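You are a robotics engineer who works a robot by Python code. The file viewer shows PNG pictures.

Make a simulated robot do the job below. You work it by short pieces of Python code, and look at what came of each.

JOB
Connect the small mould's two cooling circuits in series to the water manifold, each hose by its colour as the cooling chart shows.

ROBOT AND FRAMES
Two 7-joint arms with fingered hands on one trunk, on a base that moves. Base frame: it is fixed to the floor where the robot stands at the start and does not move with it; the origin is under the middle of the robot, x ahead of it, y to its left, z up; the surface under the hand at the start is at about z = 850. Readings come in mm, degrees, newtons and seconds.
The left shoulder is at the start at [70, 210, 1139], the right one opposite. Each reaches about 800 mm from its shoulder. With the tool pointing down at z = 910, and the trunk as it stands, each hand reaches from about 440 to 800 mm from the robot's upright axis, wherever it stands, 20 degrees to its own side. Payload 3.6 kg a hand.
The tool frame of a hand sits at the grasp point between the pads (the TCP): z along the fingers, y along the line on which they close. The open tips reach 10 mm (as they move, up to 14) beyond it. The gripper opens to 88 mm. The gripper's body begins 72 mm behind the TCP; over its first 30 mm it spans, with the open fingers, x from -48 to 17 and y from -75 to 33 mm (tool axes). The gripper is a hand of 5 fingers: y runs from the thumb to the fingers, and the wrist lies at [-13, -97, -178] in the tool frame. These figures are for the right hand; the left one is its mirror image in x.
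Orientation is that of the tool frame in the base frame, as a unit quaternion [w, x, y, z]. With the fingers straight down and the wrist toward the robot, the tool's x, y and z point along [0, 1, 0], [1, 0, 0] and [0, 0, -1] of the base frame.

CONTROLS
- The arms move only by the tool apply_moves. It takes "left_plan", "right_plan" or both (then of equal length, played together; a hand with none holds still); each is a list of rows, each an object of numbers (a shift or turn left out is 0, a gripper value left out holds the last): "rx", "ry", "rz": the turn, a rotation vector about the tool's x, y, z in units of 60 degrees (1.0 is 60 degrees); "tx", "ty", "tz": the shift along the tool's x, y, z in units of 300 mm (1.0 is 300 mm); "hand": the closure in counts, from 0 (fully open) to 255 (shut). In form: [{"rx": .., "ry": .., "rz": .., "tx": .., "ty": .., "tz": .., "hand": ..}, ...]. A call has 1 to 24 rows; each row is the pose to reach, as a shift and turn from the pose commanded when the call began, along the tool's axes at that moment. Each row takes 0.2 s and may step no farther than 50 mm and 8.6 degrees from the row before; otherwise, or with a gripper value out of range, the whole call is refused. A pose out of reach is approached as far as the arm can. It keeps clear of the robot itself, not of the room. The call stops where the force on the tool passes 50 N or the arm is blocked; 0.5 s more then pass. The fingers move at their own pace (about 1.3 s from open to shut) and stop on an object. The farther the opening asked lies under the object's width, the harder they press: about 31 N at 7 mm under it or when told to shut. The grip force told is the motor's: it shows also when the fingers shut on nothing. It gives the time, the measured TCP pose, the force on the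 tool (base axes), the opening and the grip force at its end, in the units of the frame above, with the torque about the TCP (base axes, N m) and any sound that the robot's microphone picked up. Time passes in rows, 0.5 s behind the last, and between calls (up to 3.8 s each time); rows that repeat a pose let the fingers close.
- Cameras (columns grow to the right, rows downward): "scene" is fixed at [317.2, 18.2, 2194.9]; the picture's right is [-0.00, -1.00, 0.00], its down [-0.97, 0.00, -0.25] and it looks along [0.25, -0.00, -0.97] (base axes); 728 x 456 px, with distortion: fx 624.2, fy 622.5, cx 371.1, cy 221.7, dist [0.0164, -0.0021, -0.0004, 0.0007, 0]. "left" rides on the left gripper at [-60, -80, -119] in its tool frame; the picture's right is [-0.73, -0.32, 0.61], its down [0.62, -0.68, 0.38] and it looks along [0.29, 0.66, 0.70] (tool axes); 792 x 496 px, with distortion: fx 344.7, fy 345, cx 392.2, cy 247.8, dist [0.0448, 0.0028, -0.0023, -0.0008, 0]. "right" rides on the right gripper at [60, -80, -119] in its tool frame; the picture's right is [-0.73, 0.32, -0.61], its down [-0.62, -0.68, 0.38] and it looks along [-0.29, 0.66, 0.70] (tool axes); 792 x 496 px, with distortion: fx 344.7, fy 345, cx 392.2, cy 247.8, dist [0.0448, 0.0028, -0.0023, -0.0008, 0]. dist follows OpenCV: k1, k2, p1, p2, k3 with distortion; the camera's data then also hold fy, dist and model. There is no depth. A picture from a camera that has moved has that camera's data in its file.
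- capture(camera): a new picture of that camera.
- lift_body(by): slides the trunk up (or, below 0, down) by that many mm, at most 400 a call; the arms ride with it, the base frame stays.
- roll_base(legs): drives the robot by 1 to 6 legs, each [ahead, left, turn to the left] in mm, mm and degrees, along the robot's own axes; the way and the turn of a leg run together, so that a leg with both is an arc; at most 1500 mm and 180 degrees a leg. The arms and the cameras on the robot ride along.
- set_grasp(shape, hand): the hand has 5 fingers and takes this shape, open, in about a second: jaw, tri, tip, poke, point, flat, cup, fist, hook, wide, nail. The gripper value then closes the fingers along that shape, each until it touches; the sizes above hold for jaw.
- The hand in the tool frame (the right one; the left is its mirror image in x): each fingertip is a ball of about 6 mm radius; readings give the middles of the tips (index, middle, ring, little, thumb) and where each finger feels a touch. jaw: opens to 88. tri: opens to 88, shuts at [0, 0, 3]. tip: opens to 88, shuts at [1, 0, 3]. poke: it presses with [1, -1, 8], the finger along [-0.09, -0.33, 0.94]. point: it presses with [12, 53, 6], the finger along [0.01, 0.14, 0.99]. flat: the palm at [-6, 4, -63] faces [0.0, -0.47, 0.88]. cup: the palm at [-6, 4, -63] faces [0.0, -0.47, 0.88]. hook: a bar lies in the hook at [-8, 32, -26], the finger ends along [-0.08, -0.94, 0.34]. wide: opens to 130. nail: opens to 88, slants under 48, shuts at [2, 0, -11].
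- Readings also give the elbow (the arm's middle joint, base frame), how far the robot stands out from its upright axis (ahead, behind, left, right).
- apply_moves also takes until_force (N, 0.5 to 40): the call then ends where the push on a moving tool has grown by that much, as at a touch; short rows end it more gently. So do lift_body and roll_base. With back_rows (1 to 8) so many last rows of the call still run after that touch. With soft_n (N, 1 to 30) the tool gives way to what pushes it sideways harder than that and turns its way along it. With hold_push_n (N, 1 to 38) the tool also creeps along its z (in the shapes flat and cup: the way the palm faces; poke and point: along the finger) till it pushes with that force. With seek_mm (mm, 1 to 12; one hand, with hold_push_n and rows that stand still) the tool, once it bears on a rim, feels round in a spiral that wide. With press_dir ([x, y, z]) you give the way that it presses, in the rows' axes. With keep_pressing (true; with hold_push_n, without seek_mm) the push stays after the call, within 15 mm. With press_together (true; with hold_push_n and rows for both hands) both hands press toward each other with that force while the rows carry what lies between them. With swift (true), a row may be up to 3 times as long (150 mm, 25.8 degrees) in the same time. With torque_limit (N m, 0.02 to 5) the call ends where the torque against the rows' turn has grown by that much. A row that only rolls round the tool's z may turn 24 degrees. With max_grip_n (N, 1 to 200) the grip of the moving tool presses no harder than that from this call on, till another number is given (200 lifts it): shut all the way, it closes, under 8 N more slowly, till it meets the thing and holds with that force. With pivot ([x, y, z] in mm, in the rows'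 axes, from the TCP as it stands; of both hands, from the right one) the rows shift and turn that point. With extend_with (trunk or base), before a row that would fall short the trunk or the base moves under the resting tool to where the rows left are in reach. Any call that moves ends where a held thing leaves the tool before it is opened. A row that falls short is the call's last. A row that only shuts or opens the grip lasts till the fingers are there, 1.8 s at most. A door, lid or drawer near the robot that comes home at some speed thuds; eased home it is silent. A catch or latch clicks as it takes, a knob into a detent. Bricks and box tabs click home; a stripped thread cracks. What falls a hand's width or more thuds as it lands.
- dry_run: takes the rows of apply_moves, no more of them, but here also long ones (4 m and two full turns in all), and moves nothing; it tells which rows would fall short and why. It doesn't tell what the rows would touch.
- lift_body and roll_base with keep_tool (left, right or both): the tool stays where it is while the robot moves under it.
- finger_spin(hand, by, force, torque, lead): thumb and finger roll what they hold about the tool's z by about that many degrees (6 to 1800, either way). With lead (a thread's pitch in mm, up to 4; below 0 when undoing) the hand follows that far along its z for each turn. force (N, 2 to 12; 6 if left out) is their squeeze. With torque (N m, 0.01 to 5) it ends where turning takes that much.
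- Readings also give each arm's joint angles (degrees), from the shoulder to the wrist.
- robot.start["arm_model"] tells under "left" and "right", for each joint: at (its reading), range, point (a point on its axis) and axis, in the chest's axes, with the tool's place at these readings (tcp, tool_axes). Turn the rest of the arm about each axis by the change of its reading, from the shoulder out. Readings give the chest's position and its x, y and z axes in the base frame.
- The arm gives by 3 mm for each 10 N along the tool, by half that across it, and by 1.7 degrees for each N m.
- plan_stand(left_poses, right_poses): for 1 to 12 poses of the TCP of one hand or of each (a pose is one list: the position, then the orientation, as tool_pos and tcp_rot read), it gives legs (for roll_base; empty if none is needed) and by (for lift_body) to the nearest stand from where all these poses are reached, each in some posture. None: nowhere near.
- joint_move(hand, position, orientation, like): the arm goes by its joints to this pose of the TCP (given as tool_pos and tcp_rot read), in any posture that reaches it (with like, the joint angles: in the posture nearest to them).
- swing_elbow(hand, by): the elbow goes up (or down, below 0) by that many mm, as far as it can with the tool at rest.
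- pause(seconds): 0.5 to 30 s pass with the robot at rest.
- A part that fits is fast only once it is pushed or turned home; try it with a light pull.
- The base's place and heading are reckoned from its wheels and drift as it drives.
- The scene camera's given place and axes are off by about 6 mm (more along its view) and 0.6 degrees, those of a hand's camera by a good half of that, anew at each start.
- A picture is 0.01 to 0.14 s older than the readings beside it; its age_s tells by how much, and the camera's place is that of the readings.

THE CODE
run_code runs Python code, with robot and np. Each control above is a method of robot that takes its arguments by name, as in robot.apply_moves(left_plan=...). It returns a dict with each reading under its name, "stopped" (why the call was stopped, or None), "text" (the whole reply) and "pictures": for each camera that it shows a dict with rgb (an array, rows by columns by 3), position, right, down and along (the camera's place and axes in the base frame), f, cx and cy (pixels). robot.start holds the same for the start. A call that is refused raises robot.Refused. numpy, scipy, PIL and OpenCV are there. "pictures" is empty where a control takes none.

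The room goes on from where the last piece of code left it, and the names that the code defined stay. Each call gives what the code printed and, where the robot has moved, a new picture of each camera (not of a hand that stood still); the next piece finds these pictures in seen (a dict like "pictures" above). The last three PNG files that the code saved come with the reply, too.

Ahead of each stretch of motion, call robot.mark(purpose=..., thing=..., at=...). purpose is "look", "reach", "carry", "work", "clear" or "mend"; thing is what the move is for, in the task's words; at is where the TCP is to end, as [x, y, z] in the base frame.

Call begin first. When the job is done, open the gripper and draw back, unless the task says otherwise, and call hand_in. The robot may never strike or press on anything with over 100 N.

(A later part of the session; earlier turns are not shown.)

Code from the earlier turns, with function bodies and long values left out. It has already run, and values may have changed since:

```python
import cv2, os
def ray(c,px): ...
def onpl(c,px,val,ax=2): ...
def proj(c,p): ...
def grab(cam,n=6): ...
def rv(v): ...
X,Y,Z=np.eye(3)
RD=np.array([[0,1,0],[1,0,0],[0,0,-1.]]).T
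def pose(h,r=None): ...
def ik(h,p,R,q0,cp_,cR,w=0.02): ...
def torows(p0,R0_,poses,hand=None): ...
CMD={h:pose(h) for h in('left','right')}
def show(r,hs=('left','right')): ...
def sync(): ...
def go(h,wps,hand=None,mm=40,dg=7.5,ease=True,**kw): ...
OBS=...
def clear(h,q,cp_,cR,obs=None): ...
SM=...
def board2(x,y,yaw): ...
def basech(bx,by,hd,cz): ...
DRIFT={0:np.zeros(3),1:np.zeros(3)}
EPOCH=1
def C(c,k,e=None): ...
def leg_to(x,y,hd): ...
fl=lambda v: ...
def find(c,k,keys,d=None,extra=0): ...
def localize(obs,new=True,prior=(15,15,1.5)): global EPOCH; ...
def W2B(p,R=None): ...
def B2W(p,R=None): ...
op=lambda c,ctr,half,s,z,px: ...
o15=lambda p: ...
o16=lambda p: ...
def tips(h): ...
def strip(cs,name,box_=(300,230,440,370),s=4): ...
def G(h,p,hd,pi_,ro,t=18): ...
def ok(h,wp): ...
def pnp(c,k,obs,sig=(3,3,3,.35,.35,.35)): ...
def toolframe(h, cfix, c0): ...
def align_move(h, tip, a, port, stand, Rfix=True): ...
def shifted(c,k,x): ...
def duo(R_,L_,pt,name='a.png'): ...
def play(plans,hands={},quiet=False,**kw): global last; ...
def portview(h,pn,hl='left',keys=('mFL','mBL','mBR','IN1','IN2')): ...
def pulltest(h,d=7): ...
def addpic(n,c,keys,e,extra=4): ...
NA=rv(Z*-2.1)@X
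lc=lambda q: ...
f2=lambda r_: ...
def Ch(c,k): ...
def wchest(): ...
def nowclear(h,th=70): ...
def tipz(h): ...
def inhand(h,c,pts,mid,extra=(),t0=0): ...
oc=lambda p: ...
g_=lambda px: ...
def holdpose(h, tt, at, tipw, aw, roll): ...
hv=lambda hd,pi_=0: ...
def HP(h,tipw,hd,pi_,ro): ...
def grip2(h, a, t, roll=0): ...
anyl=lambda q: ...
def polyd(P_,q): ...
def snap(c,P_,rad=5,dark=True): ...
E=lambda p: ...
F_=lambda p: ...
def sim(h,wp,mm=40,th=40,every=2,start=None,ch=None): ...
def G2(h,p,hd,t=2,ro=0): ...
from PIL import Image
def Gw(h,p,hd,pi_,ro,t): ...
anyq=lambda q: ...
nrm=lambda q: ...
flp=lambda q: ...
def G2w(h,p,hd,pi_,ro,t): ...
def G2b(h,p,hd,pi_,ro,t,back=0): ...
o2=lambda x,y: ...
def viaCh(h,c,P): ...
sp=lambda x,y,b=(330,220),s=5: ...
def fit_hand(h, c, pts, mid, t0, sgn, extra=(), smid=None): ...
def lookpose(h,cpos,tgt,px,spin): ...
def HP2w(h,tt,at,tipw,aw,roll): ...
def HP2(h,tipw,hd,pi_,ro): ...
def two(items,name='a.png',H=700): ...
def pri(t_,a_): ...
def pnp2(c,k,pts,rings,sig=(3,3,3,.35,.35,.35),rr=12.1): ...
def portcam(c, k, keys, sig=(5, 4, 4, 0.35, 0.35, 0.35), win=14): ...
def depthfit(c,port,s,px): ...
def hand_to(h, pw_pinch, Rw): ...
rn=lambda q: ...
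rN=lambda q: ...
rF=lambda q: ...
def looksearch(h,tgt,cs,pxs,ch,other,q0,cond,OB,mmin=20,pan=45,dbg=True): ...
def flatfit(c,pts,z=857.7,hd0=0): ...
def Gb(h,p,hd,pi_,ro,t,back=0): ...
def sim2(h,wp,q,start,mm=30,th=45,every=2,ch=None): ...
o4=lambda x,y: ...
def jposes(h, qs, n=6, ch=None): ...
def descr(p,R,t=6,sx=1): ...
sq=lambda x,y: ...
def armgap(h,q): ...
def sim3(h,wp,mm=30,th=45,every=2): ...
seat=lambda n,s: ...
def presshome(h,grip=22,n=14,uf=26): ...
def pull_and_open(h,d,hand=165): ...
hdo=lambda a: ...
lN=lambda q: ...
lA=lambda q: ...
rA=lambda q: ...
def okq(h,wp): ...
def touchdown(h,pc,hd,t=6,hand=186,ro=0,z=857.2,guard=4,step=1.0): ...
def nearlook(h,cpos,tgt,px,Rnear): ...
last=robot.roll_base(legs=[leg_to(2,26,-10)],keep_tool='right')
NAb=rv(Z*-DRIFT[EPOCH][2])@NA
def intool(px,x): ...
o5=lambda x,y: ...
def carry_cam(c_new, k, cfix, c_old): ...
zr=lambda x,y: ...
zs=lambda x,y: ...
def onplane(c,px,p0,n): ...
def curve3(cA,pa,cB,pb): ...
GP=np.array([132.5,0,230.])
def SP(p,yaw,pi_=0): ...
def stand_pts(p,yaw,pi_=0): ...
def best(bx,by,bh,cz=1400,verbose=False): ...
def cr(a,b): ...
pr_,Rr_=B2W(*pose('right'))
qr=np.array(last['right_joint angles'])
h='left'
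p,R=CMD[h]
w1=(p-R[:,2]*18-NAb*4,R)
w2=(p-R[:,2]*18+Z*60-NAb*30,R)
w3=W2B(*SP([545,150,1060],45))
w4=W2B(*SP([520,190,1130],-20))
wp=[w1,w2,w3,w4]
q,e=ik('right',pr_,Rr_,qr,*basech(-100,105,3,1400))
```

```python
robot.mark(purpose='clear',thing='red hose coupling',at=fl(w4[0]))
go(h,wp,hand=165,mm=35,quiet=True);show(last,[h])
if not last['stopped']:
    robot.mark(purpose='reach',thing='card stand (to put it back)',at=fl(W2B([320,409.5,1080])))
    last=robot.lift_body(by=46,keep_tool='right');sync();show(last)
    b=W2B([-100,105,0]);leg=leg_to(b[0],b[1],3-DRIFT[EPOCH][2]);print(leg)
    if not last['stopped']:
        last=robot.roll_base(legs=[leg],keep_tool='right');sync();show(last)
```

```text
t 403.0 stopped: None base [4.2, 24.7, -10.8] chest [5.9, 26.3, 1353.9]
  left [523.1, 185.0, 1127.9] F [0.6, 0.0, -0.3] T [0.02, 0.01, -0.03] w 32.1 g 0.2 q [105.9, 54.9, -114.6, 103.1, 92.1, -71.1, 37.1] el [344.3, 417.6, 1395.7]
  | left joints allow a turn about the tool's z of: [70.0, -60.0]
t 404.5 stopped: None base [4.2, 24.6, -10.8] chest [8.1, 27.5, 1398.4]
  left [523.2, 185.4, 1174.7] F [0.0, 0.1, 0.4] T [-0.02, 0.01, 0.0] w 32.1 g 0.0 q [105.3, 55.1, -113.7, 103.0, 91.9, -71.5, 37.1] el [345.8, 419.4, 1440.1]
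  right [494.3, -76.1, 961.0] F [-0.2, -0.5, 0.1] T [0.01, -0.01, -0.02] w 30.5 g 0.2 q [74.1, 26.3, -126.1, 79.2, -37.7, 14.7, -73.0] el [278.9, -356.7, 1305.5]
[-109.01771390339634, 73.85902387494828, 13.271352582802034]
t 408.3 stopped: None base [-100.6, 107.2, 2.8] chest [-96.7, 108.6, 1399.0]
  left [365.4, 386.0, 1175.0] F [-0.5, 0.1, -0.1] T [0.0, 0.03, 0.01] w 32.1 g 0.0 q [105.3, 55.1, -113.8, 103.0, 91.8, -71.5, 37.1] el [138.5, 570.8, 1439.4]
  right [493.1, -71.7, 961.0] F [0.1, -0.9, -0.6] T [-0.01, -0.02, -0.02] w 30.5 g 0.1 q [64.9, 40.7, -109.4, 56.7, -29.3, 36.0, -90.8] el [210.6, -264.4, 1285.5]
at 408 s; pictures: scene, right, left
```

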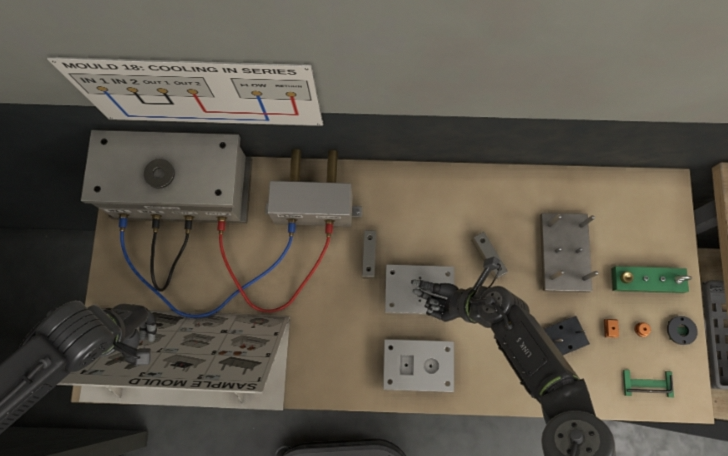

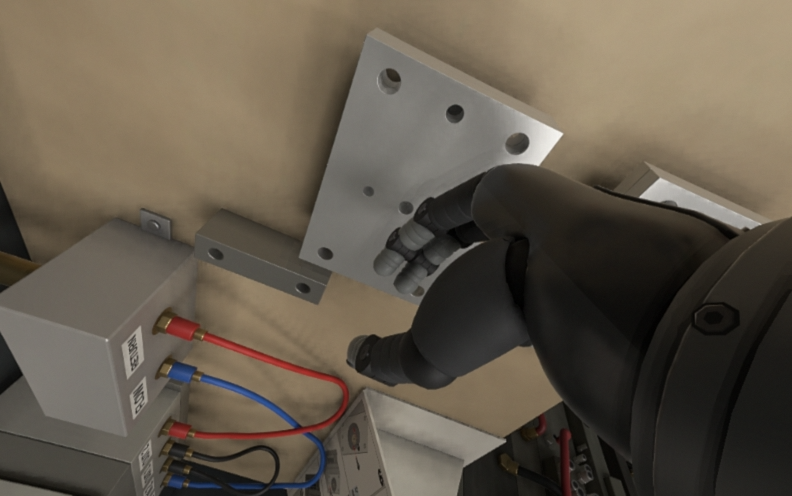

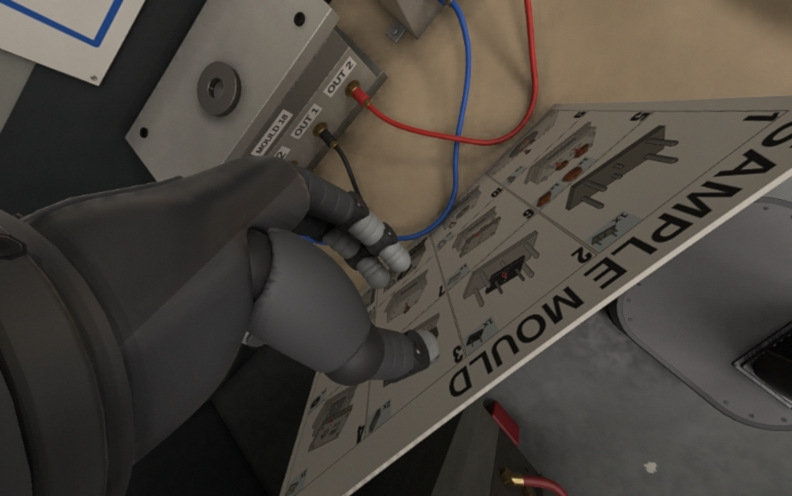

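```python
imL=grab('left',6);imR=grab('right',6);imS=grab('scene',6)
ob=find(imR,'R',['sp1','sp2','p1','p2'],extra=4)+find(imL,'L',['mFR','mBR','mBL'],extra=4);print([(o[0],o[3].round(1)) for o in ob])
localize(ob);NAb=rv(Z*-DRIFT[EPOCH][2])@NA
cS=C(imS,'S');cR=C(imR,'R');cL=C(imL,'L')
def draw_stand(c,org,R,s=2):
    im=cv2.resize(c['rgb'],None,fx=s,fy=s,interpolation=cv2.INTER_CUBIC);P={k:org+R@np.array(v) for k,v in SM.items()}
    for a_,b_ in[('FR','FL'),('FL','TL'),('TL','TR'),('TR','FR'),('FL','BL'),('BL','BR'),('BR','FR')]:
        pts=P[a_]+np.linspace(0,1,30)[:,None]*(P[b_]-P[a_]);pts=pts[(pts-c['position'])@c['along']>30]
        if len(pts)>1: cv2.polylines(im,[np.round(((proj(c,pts)+.5)*s-.5)*16).astype(np.int32)],False,(0,255,0),1,cv2.LINE_AA,4)
    return im
org0=np.array([457,402.5,851.]);R0s=rv(Z*177.3)
Image.fromarray(draw_stand(cL,org0,R0s)).save('a.png');Image.fromarray(draw_stand(cS,org0,R0s,4)[440:,:1600]).save('b.png')
```

```text
[('sp1', array([216.2, 253.5])), ('sp2', array([303.3, 287.6])), ('p1', array([325.3, 253.2])), ('p2', array([392.6,  75.3]))]
drift [1.05, -0.11, -0.2] {'sp1': 0.3, 'sp2': 0.1, 'p1': 0.7, 'p2': 0.2}
at 408 s; pictures: a.png, b.png
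```

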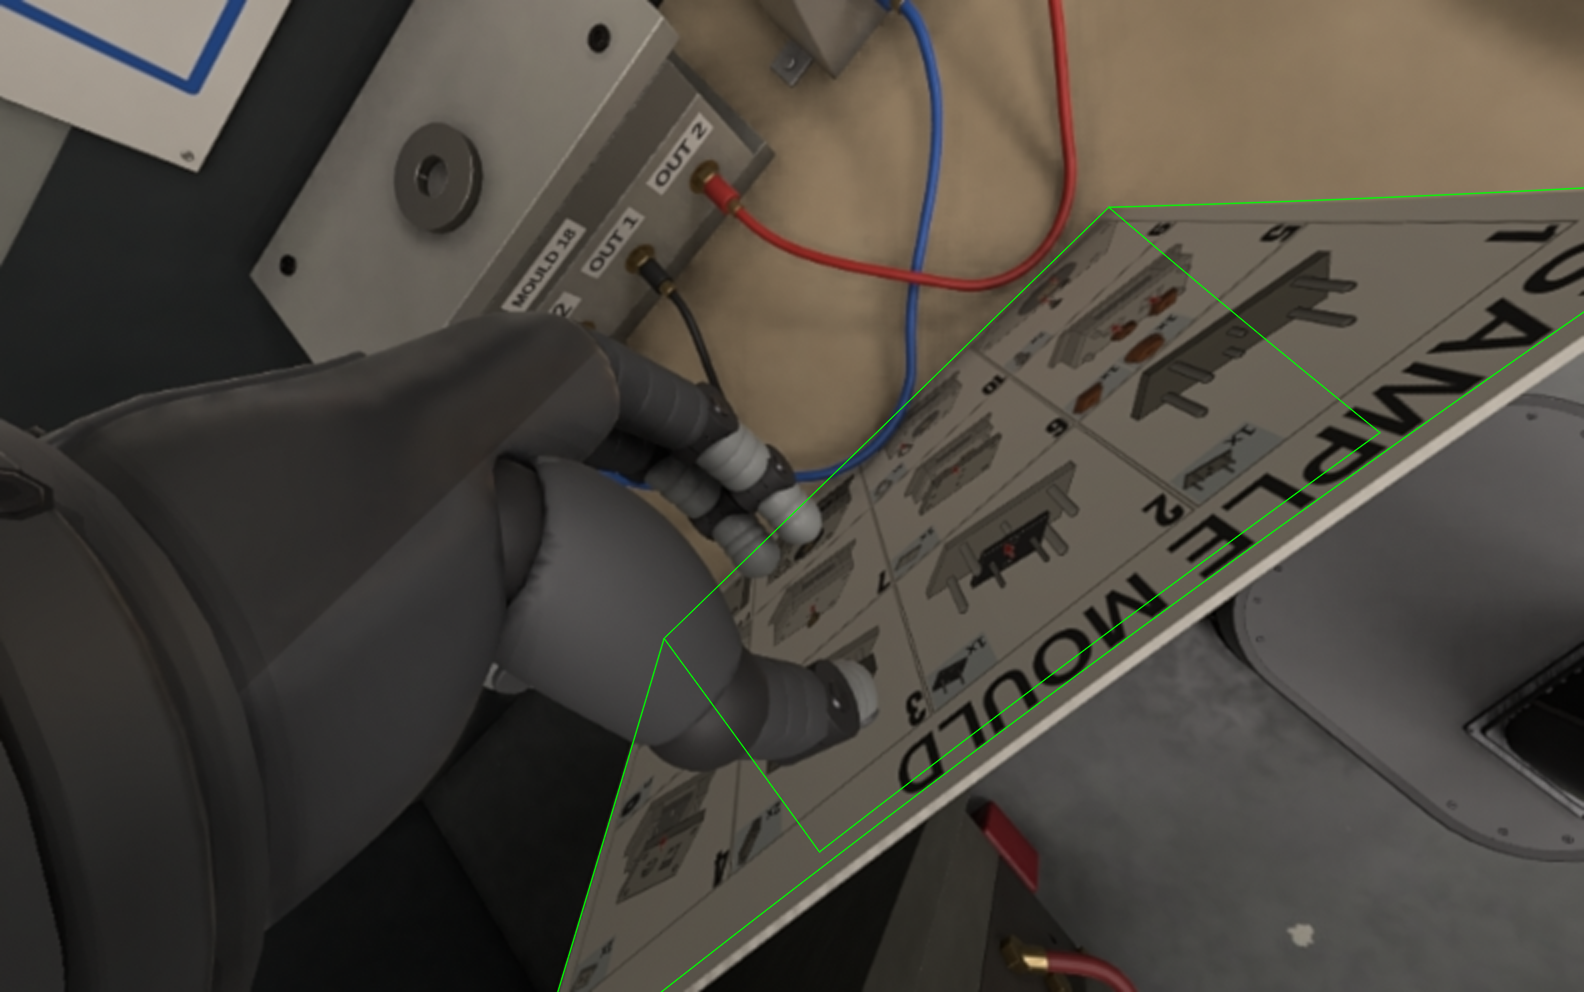

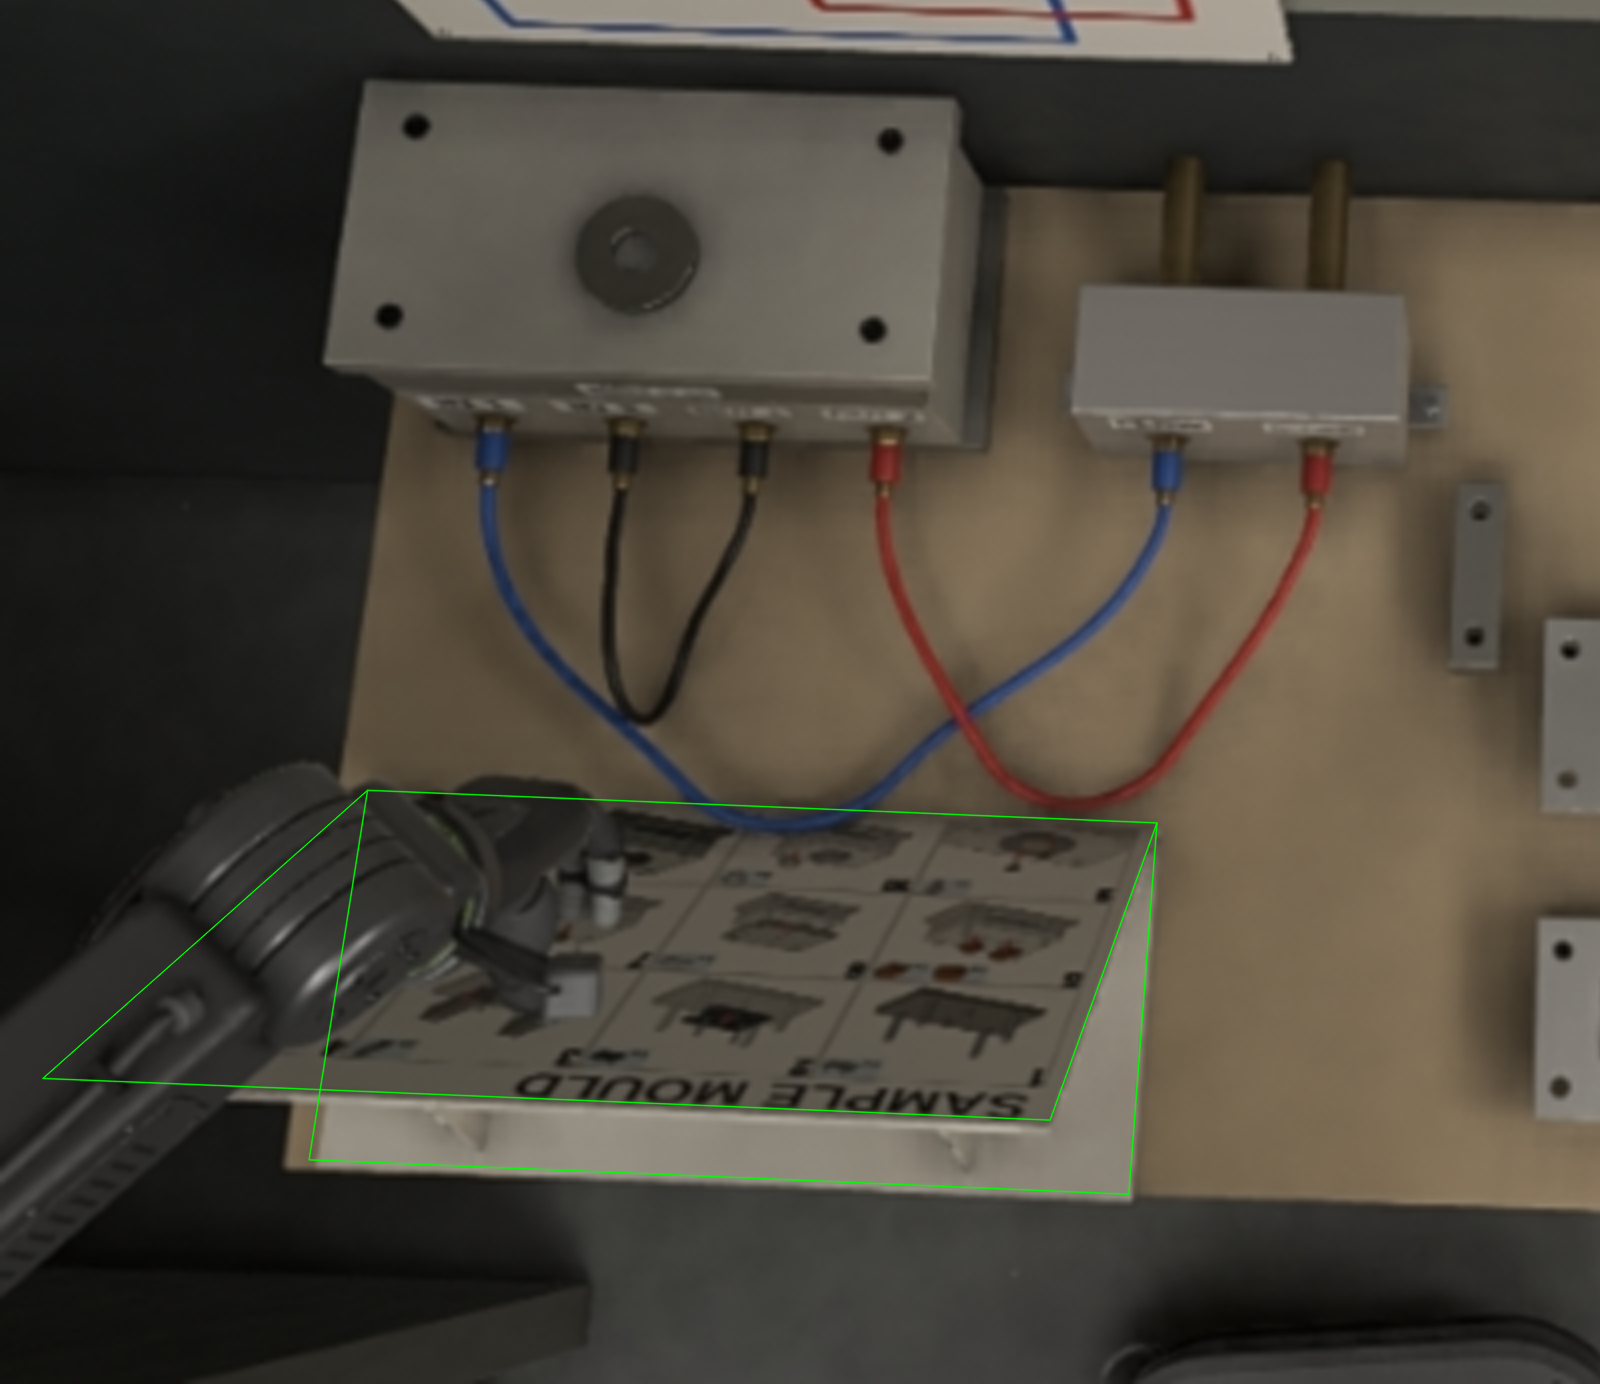

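```python
def plane_of(c,pxs):
    D=np.array([ray(c,p)[1] for p in pxs]);n=np.linalg.svd(D)[2][-1];return n,n@ray(c,pxs[0])[0]
zl=lambda x,y:(np.array([x,y])+.5)/2-.5
n1,d1=plane_of(cL,[zl(1584,345),zl(1220,598),zl(960,785),zl(700,985)]);n2,d2=plane_of(cS,[zs(1050,1129),zs(230,1094)])
for y in(300,410,520): print(np.linalg.solve(np.array([n1,n2,Y]),[d1,d2,y]))
print(onpl(cS,zs(1050,1129),1108))
```

```text
[ 300.1  300.  1117.8]
[ 305.4  410.  1118.7]
[ 310.7  520.  1119.5]
[ 294.9  198.6 1108. ]
at 408 s; pictures: none, as the robot has not moved
```

```python
h='left'
G0=np.array([321,409.3,1081.3]);dn=SP(G0,177.3)[1][:,2]
yaw_now=np.degrees(np.arctan2(*B2W(*pose(h))[1][1::-1,1]));print(yaw_now)
app=[SP([350,395,1172],-60),SP([325,402,1168],-110),SP([298,408,1158],-155),SP(G0-dn*68,177.3),SP(G0,177.3)]
car=[SP(G0-dn*82,177.3,3),SP([292,398,1166],210,3),SP([305,380,1168],245,4),SP([320,355,1168],280,4),SP([335,328,1165],320,4),SP([345,302,1150],358,4),SP([345,298,1086],358,3),SP([450,298,1082],358),SP([524,298,1082],358),SP([550,298,1127],358)]
B=lambda L:[W2B(*w) for w in L]
print(robot.dry_run(left_plan=torows(*CMD[h],B(app+car)))['text'])
sim3(h,B(app),mm=35,th=60,every=3)
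```

```text
-6.814458245803565
every row is in reach
left fingertips at the last pose, as now bent (base frame): [[565.0, 292.0, 1114.0], [566.0, 306.0, 1113.0], [567.0, 320.0, 1171.0], [569.0, 330.0, 1176.0], [528.0, 300.0, 1136.0]]
[ 364.  387. 1175.] [ 105.   55. -114.  103.   92.  -71.   33.] 0 {} (305, 'upper', 'upper')
[ 357.  391. 1174.] [ 104.   56. -113.  104.   94.  -71.   11.] 0 {} (305, 'upper', 'upper')
[ 349.  395. 1172.] [ 104.   57. -112.  105.   96.  -71.  -11.] 0 {} (305, 'upper', 'upper')
[ 339.  399. 1171.] [ 103.   58. -111.  107.   97.  -72.  -32.] 0 {} (305, 'upper', 'upper')
[ 328.  402. 1169.] [ 103.   60. -111.  111.   98.  -74.  -53.] 0 {'board': (59, 'hand')} (305, 'upper', 'upper')
[ 316.  405. 1166.] [ 103.   62. -111.  114.   98.  -76.  -73.] 0 {'board': (50, 'hand')} (305, 'upper', 'upper')
[ 303.  407. 1161.] [ 102.   64. -112.  118.   97.  -79.  -93.] 0 {'board': (50, 'hand')} (305, 'upper', 'upper')
[ 292.  410. 1152.] [ 102.   67. -113.  122.   94.  -80. -114.] 0 {'board': (54, 'hand')} (305, 'upper', 'upper')
[ 293.  412. 1126.] [ 100.   66. -116.  121.   90.  -78. -132.] 0 {'board': (39, 'hand')} (305, 'upper', 'upper')
at 408 s; pictures: scene
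```

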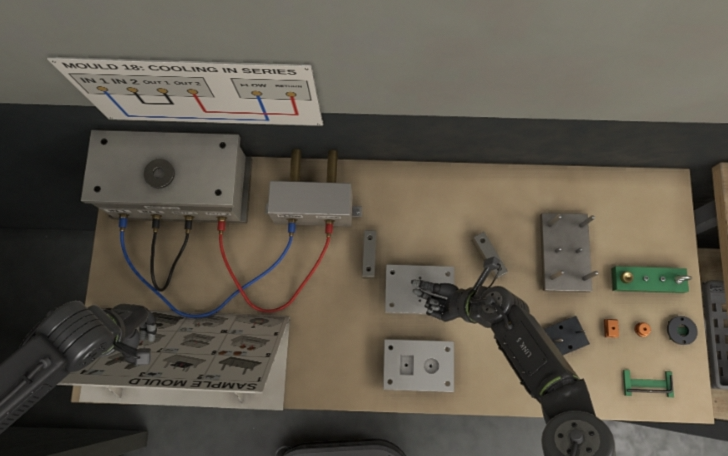

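```python
robot.mark(purpose='reach',thing='card stand (to put it back)',at=fl(W2B(G0)))
last=robot.set_grasp(shape='jaw',hand='left')
o=okq(h,B(app[:4]));print(o)
if o[0]:
    go(h,B(app[:4]),hand=125,mm=35,dg=7,quiet=True);show(last,[h]);tips(h)
    imL=grab('left',4);cL=Ch(imL,'L')
    im=draw_stand(cL,np.array([453.5,402.8,851.]),R0s);Image.fromarray(im).save('a.png')
```

```text
(True, 'every row is in reach')
t 415.7 stopped: None base [-100.6, 107.2, 2.8] chest [-98.6, 108.9, 1397.9]
  left [283.9, 410.7, 1139.2] F [-0.3, -0.8, -0.4] T [0.01, 0.02, 0.01] w 45.0 g 0.1 q [107.7, 67.2, -121.4, 124.0, 92.9, -78.3, -131.3] el [79.9, 600.2, 1427.9]
  | left joints allow a turn about the tool's z of: [50.0, -120.0]
  tips [-4.9, 28.2, 3.6] [9.0, 28.0, 3.3] [0.3, -28.8, 2.7] touch None w 45.0 g 0.1
at 416 s; pictures: scene, left, a.png
```

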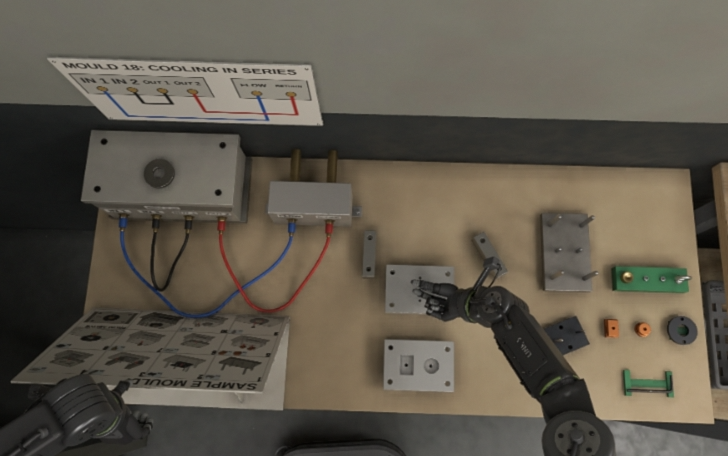

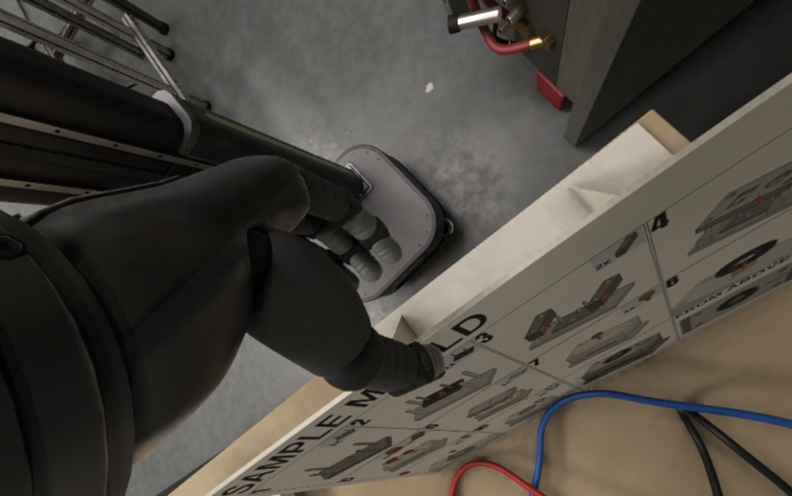

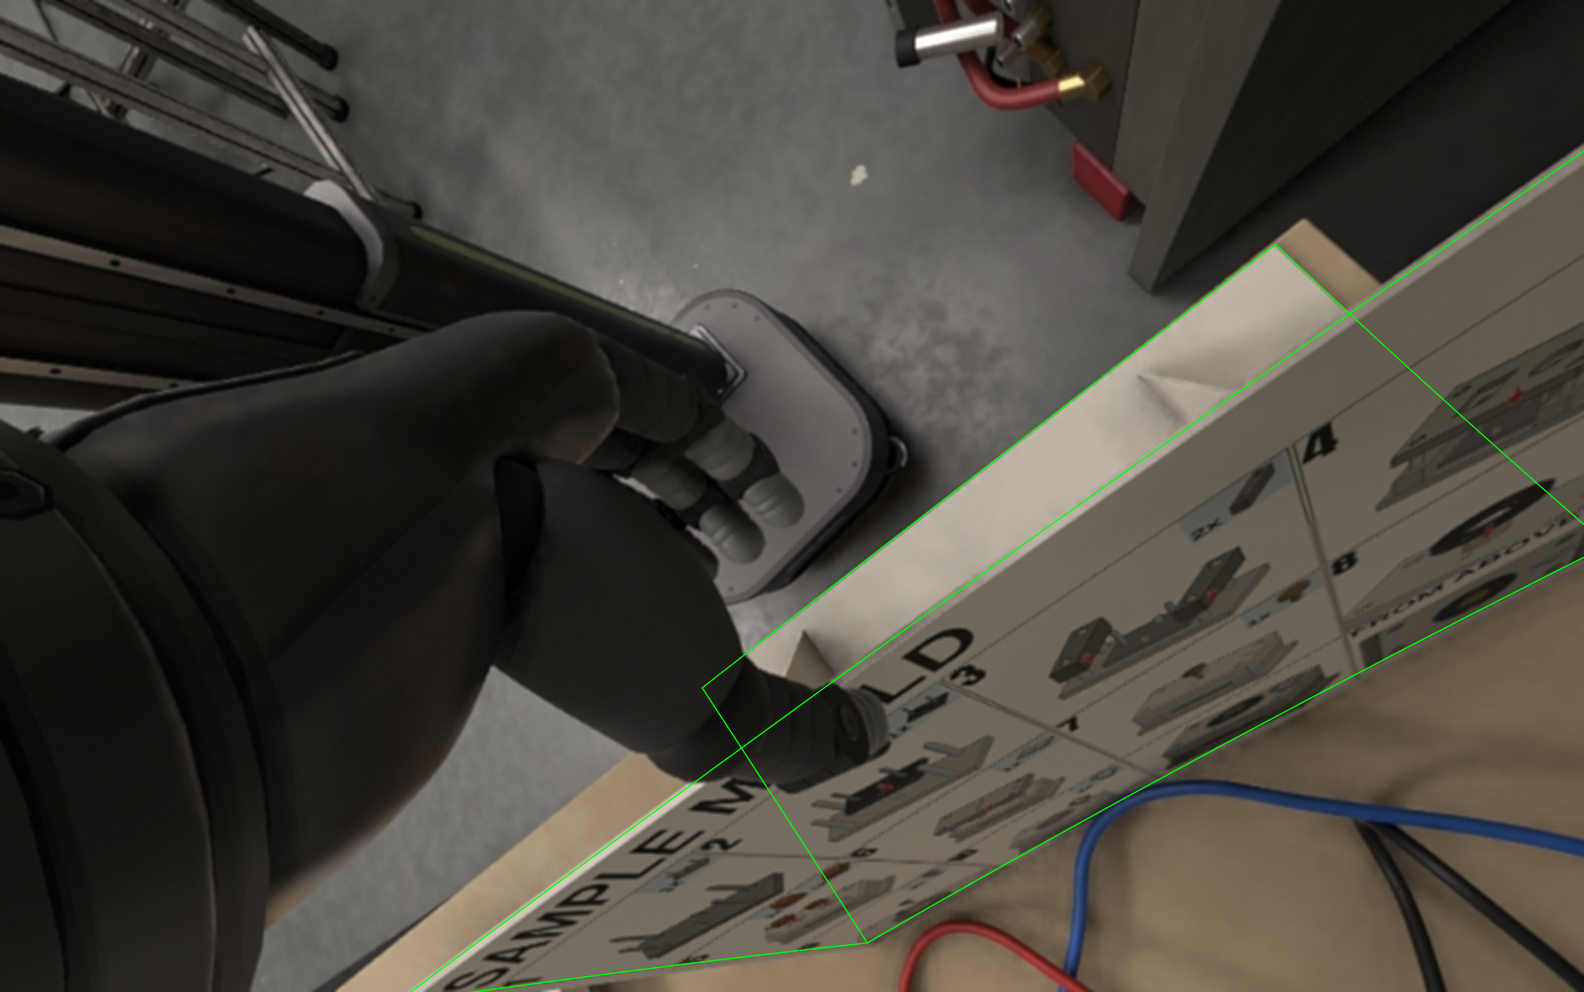

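```python
go(h,B(app[4:]),mm=14,quiet=True);show(last,[h])
if not last['stopped'] and np.linalg.norm(last['left_contact_force'])<3:
    p,R=CMD[h];play({h:[(p,R)]*3},{h:255},quiet=True,max_grip_n=200);show(last,[h]);tips(h)
    imL=grab('left',3);Image.fromarray(draw_stand(Ch(imL,'L'),np.array([453.5,402.8,851.]),R0s)).save('a.png')
```

```text
t 417.4 stopped: None base [-100.6, 107.2, 2.8] chest [-97.6, 108.6, 1399.4]
  left [319.3, 409.6, 1081.4] F [0.0, 0.8, 0.4] T [0.03, 0.02, 0.01] w 45.0 g 0.0 q [98.5, 59.4, -122.8, 112.9, 89.5, -69.6, -133.8] el [120.6, 584.7, 1412.9]
  | left joints allow a turn about the tool's z of: [70.0, -210.0]
t 420.2 stopped: None base [-100.6, 107.2, 2.8] chest [-97.8, 108.5, 1399.3]
  left [319.2, 409.6, 1081.5] F [0.2, 0.3, 0.5] T [0.12, -0.07, -0.24] w 0.0 g 31.2 q [98.5, 59.3, -122.8, 113.0, 89.3, -69.7, -133.9] el [122.5, 582.8, 1410.2]
  | left_mean force: [0.19, -0.22, 0.03]
  | left_touch: [[-4.6, -1.2, 2.4], [8.3, -1.1, 2.5], [22.3, -2.1, 0.1], [36.8, -1.8, -9.7], [-0.2, -3.8, 2.5]]
  | right_mean force: [0.1, 0.11, 0.1]
  | left joints allow a turn about the tool's z of: [70.0, -210.0]
  tips [-4.6, 2.0, 2.1] [7.7, 1.7, 2.8] [-0.3, -7.0, 1.8] touch [[-4.6, -1.2, 2.4], [8.3, -1.1, 2.5], [22.3, -2.1, 0.1], [36.8, -1.8, -9.7], [-0.2, -3.8, 2.5]] w 0.0 g 31.2
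at 420 s; pictures: scene, left, a.png
```

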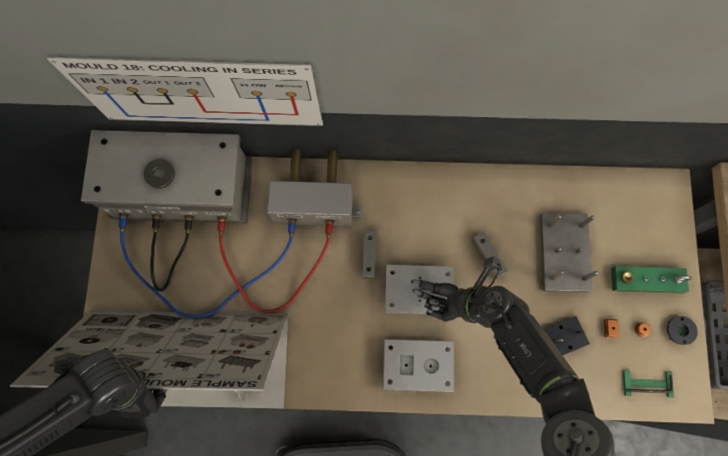

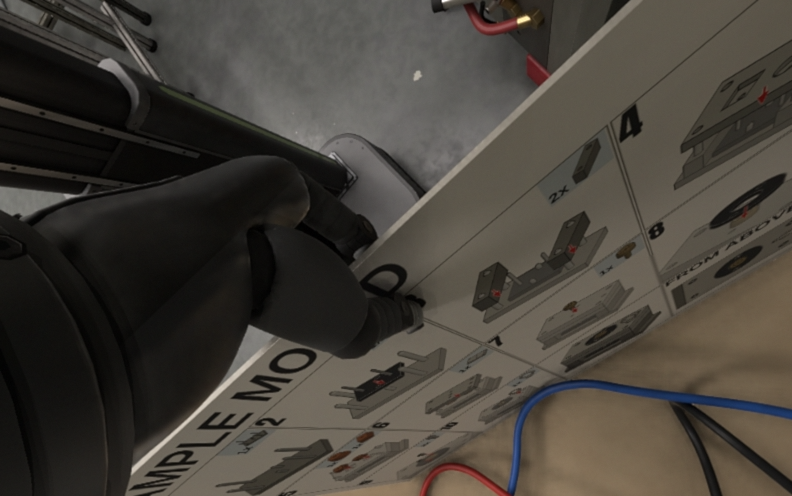

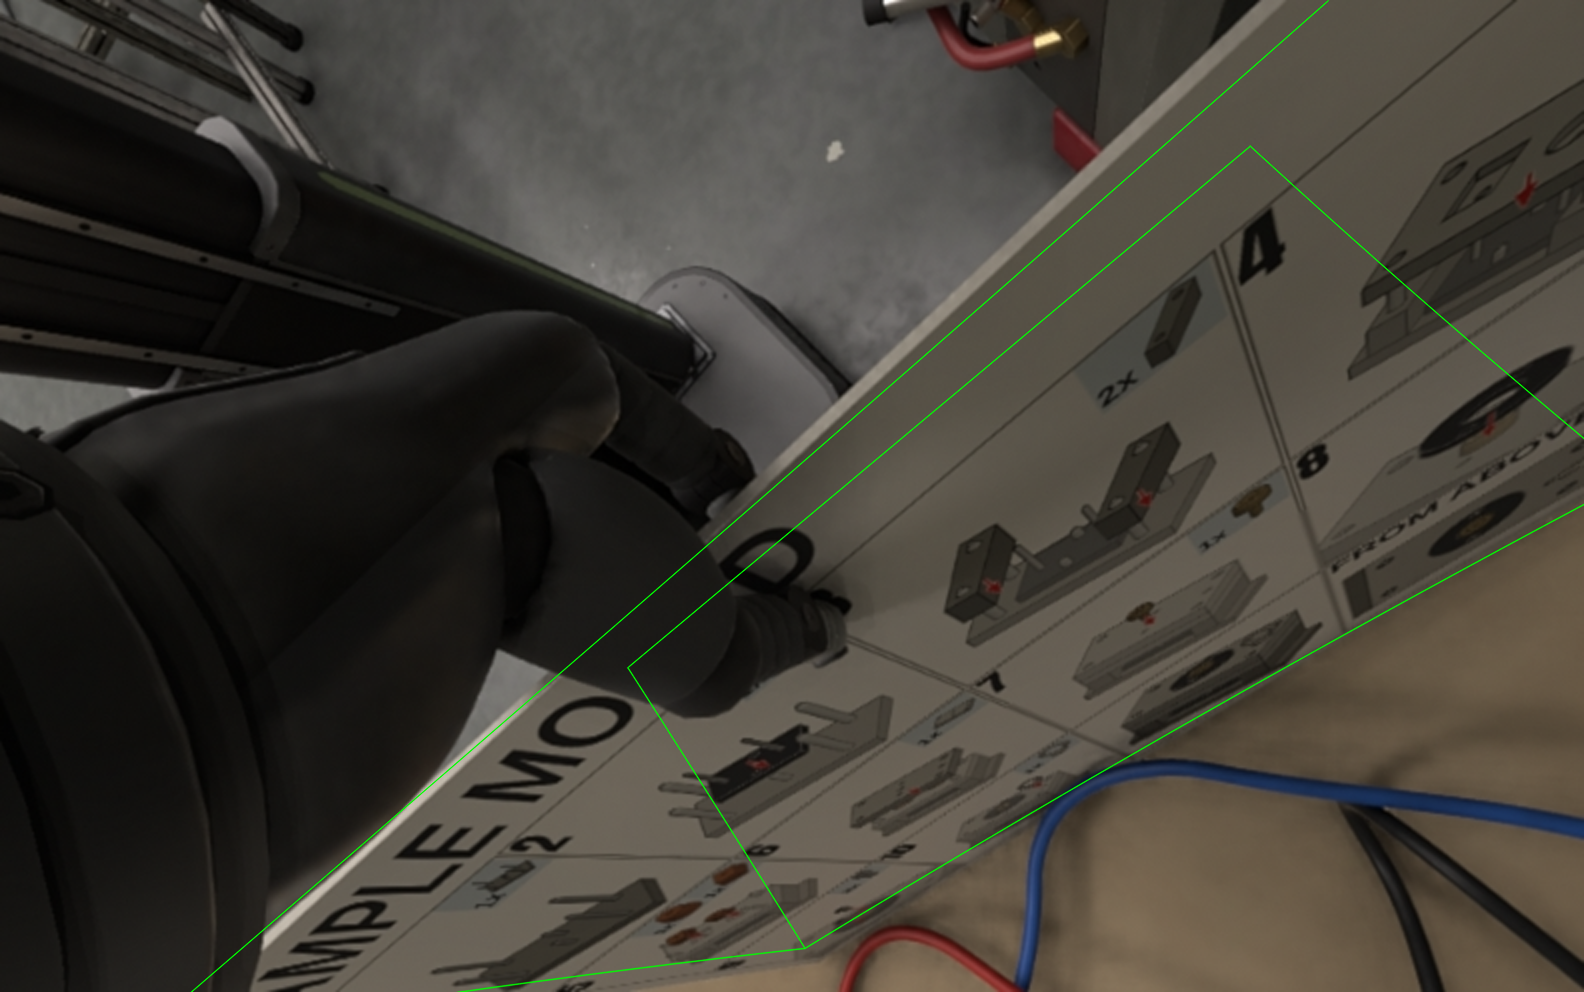

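```python
robot.mark(purpose='carry',thing='card stand back to its place',at=fl(W2B([524,298,1082])))
w=B([SP(G0-dn*40,177.3,0),SP(G0-dn*88,177.3,1.5)]);o=okq(h,w);print(o)
if o[0]:
    go(h,w,mm=11,quiet=True);show(last,[h]);tips(h)
    imL=grab('left',3);imR=grab('right',3);imS=grab('scene',4);cS=C(imS,'S');cR=C(imR,'R');cL=Ch(imL,'L')
    def held(yaw_off=0,pi_off=0):
        p,R=B2W(*pose('left'));Rs=R@RD.T@rv(Y*-30);Rs=rv(Z*yaw_off)@Rs@rv(Y*pi_off);return p-Rs@GP,Rs
    Image.fromarray(draw_stand(cS,*held(),4)[440:,:1600]).save('b.png');Image.fromarray(draw_stand(cR,*held(),2)).save('a.png')
```

```text
(True, 'every row is in reach')
t 422.7 stopped: None base [-100.6, 107.2, 2.8] chest [-98.9, 108.6, 1403.2]
  left [274.7, 412.2, 1156.1] F [0.3, 0.0, -2.6] T [-0.02, 0.08, 0.03] w 0.0 g 31.0 q [109.1, 70.2, -120.1, 127.8, 91.8, -80.0, -130.0] el [69.0, 607.8, 1427.8]
  | left_touch: [[-6.0, 2.4, 3.2], [6.7, -2.3, 4.2], [21.2, -6.3, 0.1], -, [-0.9, -3.0, 1.1]]
  | left joints allow a turn about the tool's z of: [50.0, -120.0]
  tips [-4.6, 3.2, 1.3] [7.7, 1.7, 2.8] [-1.6, -6.0, 2.0] touch [[-6.0, 2.4, 3.2], [6.7, -2.3, 4.2], [21.2, -6.3, 0.1], None, [-0.9, -3.0, 1.1]] w 0.0 g 31.0
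at 423 s; pictures: scene, left, b.png, a.png
```

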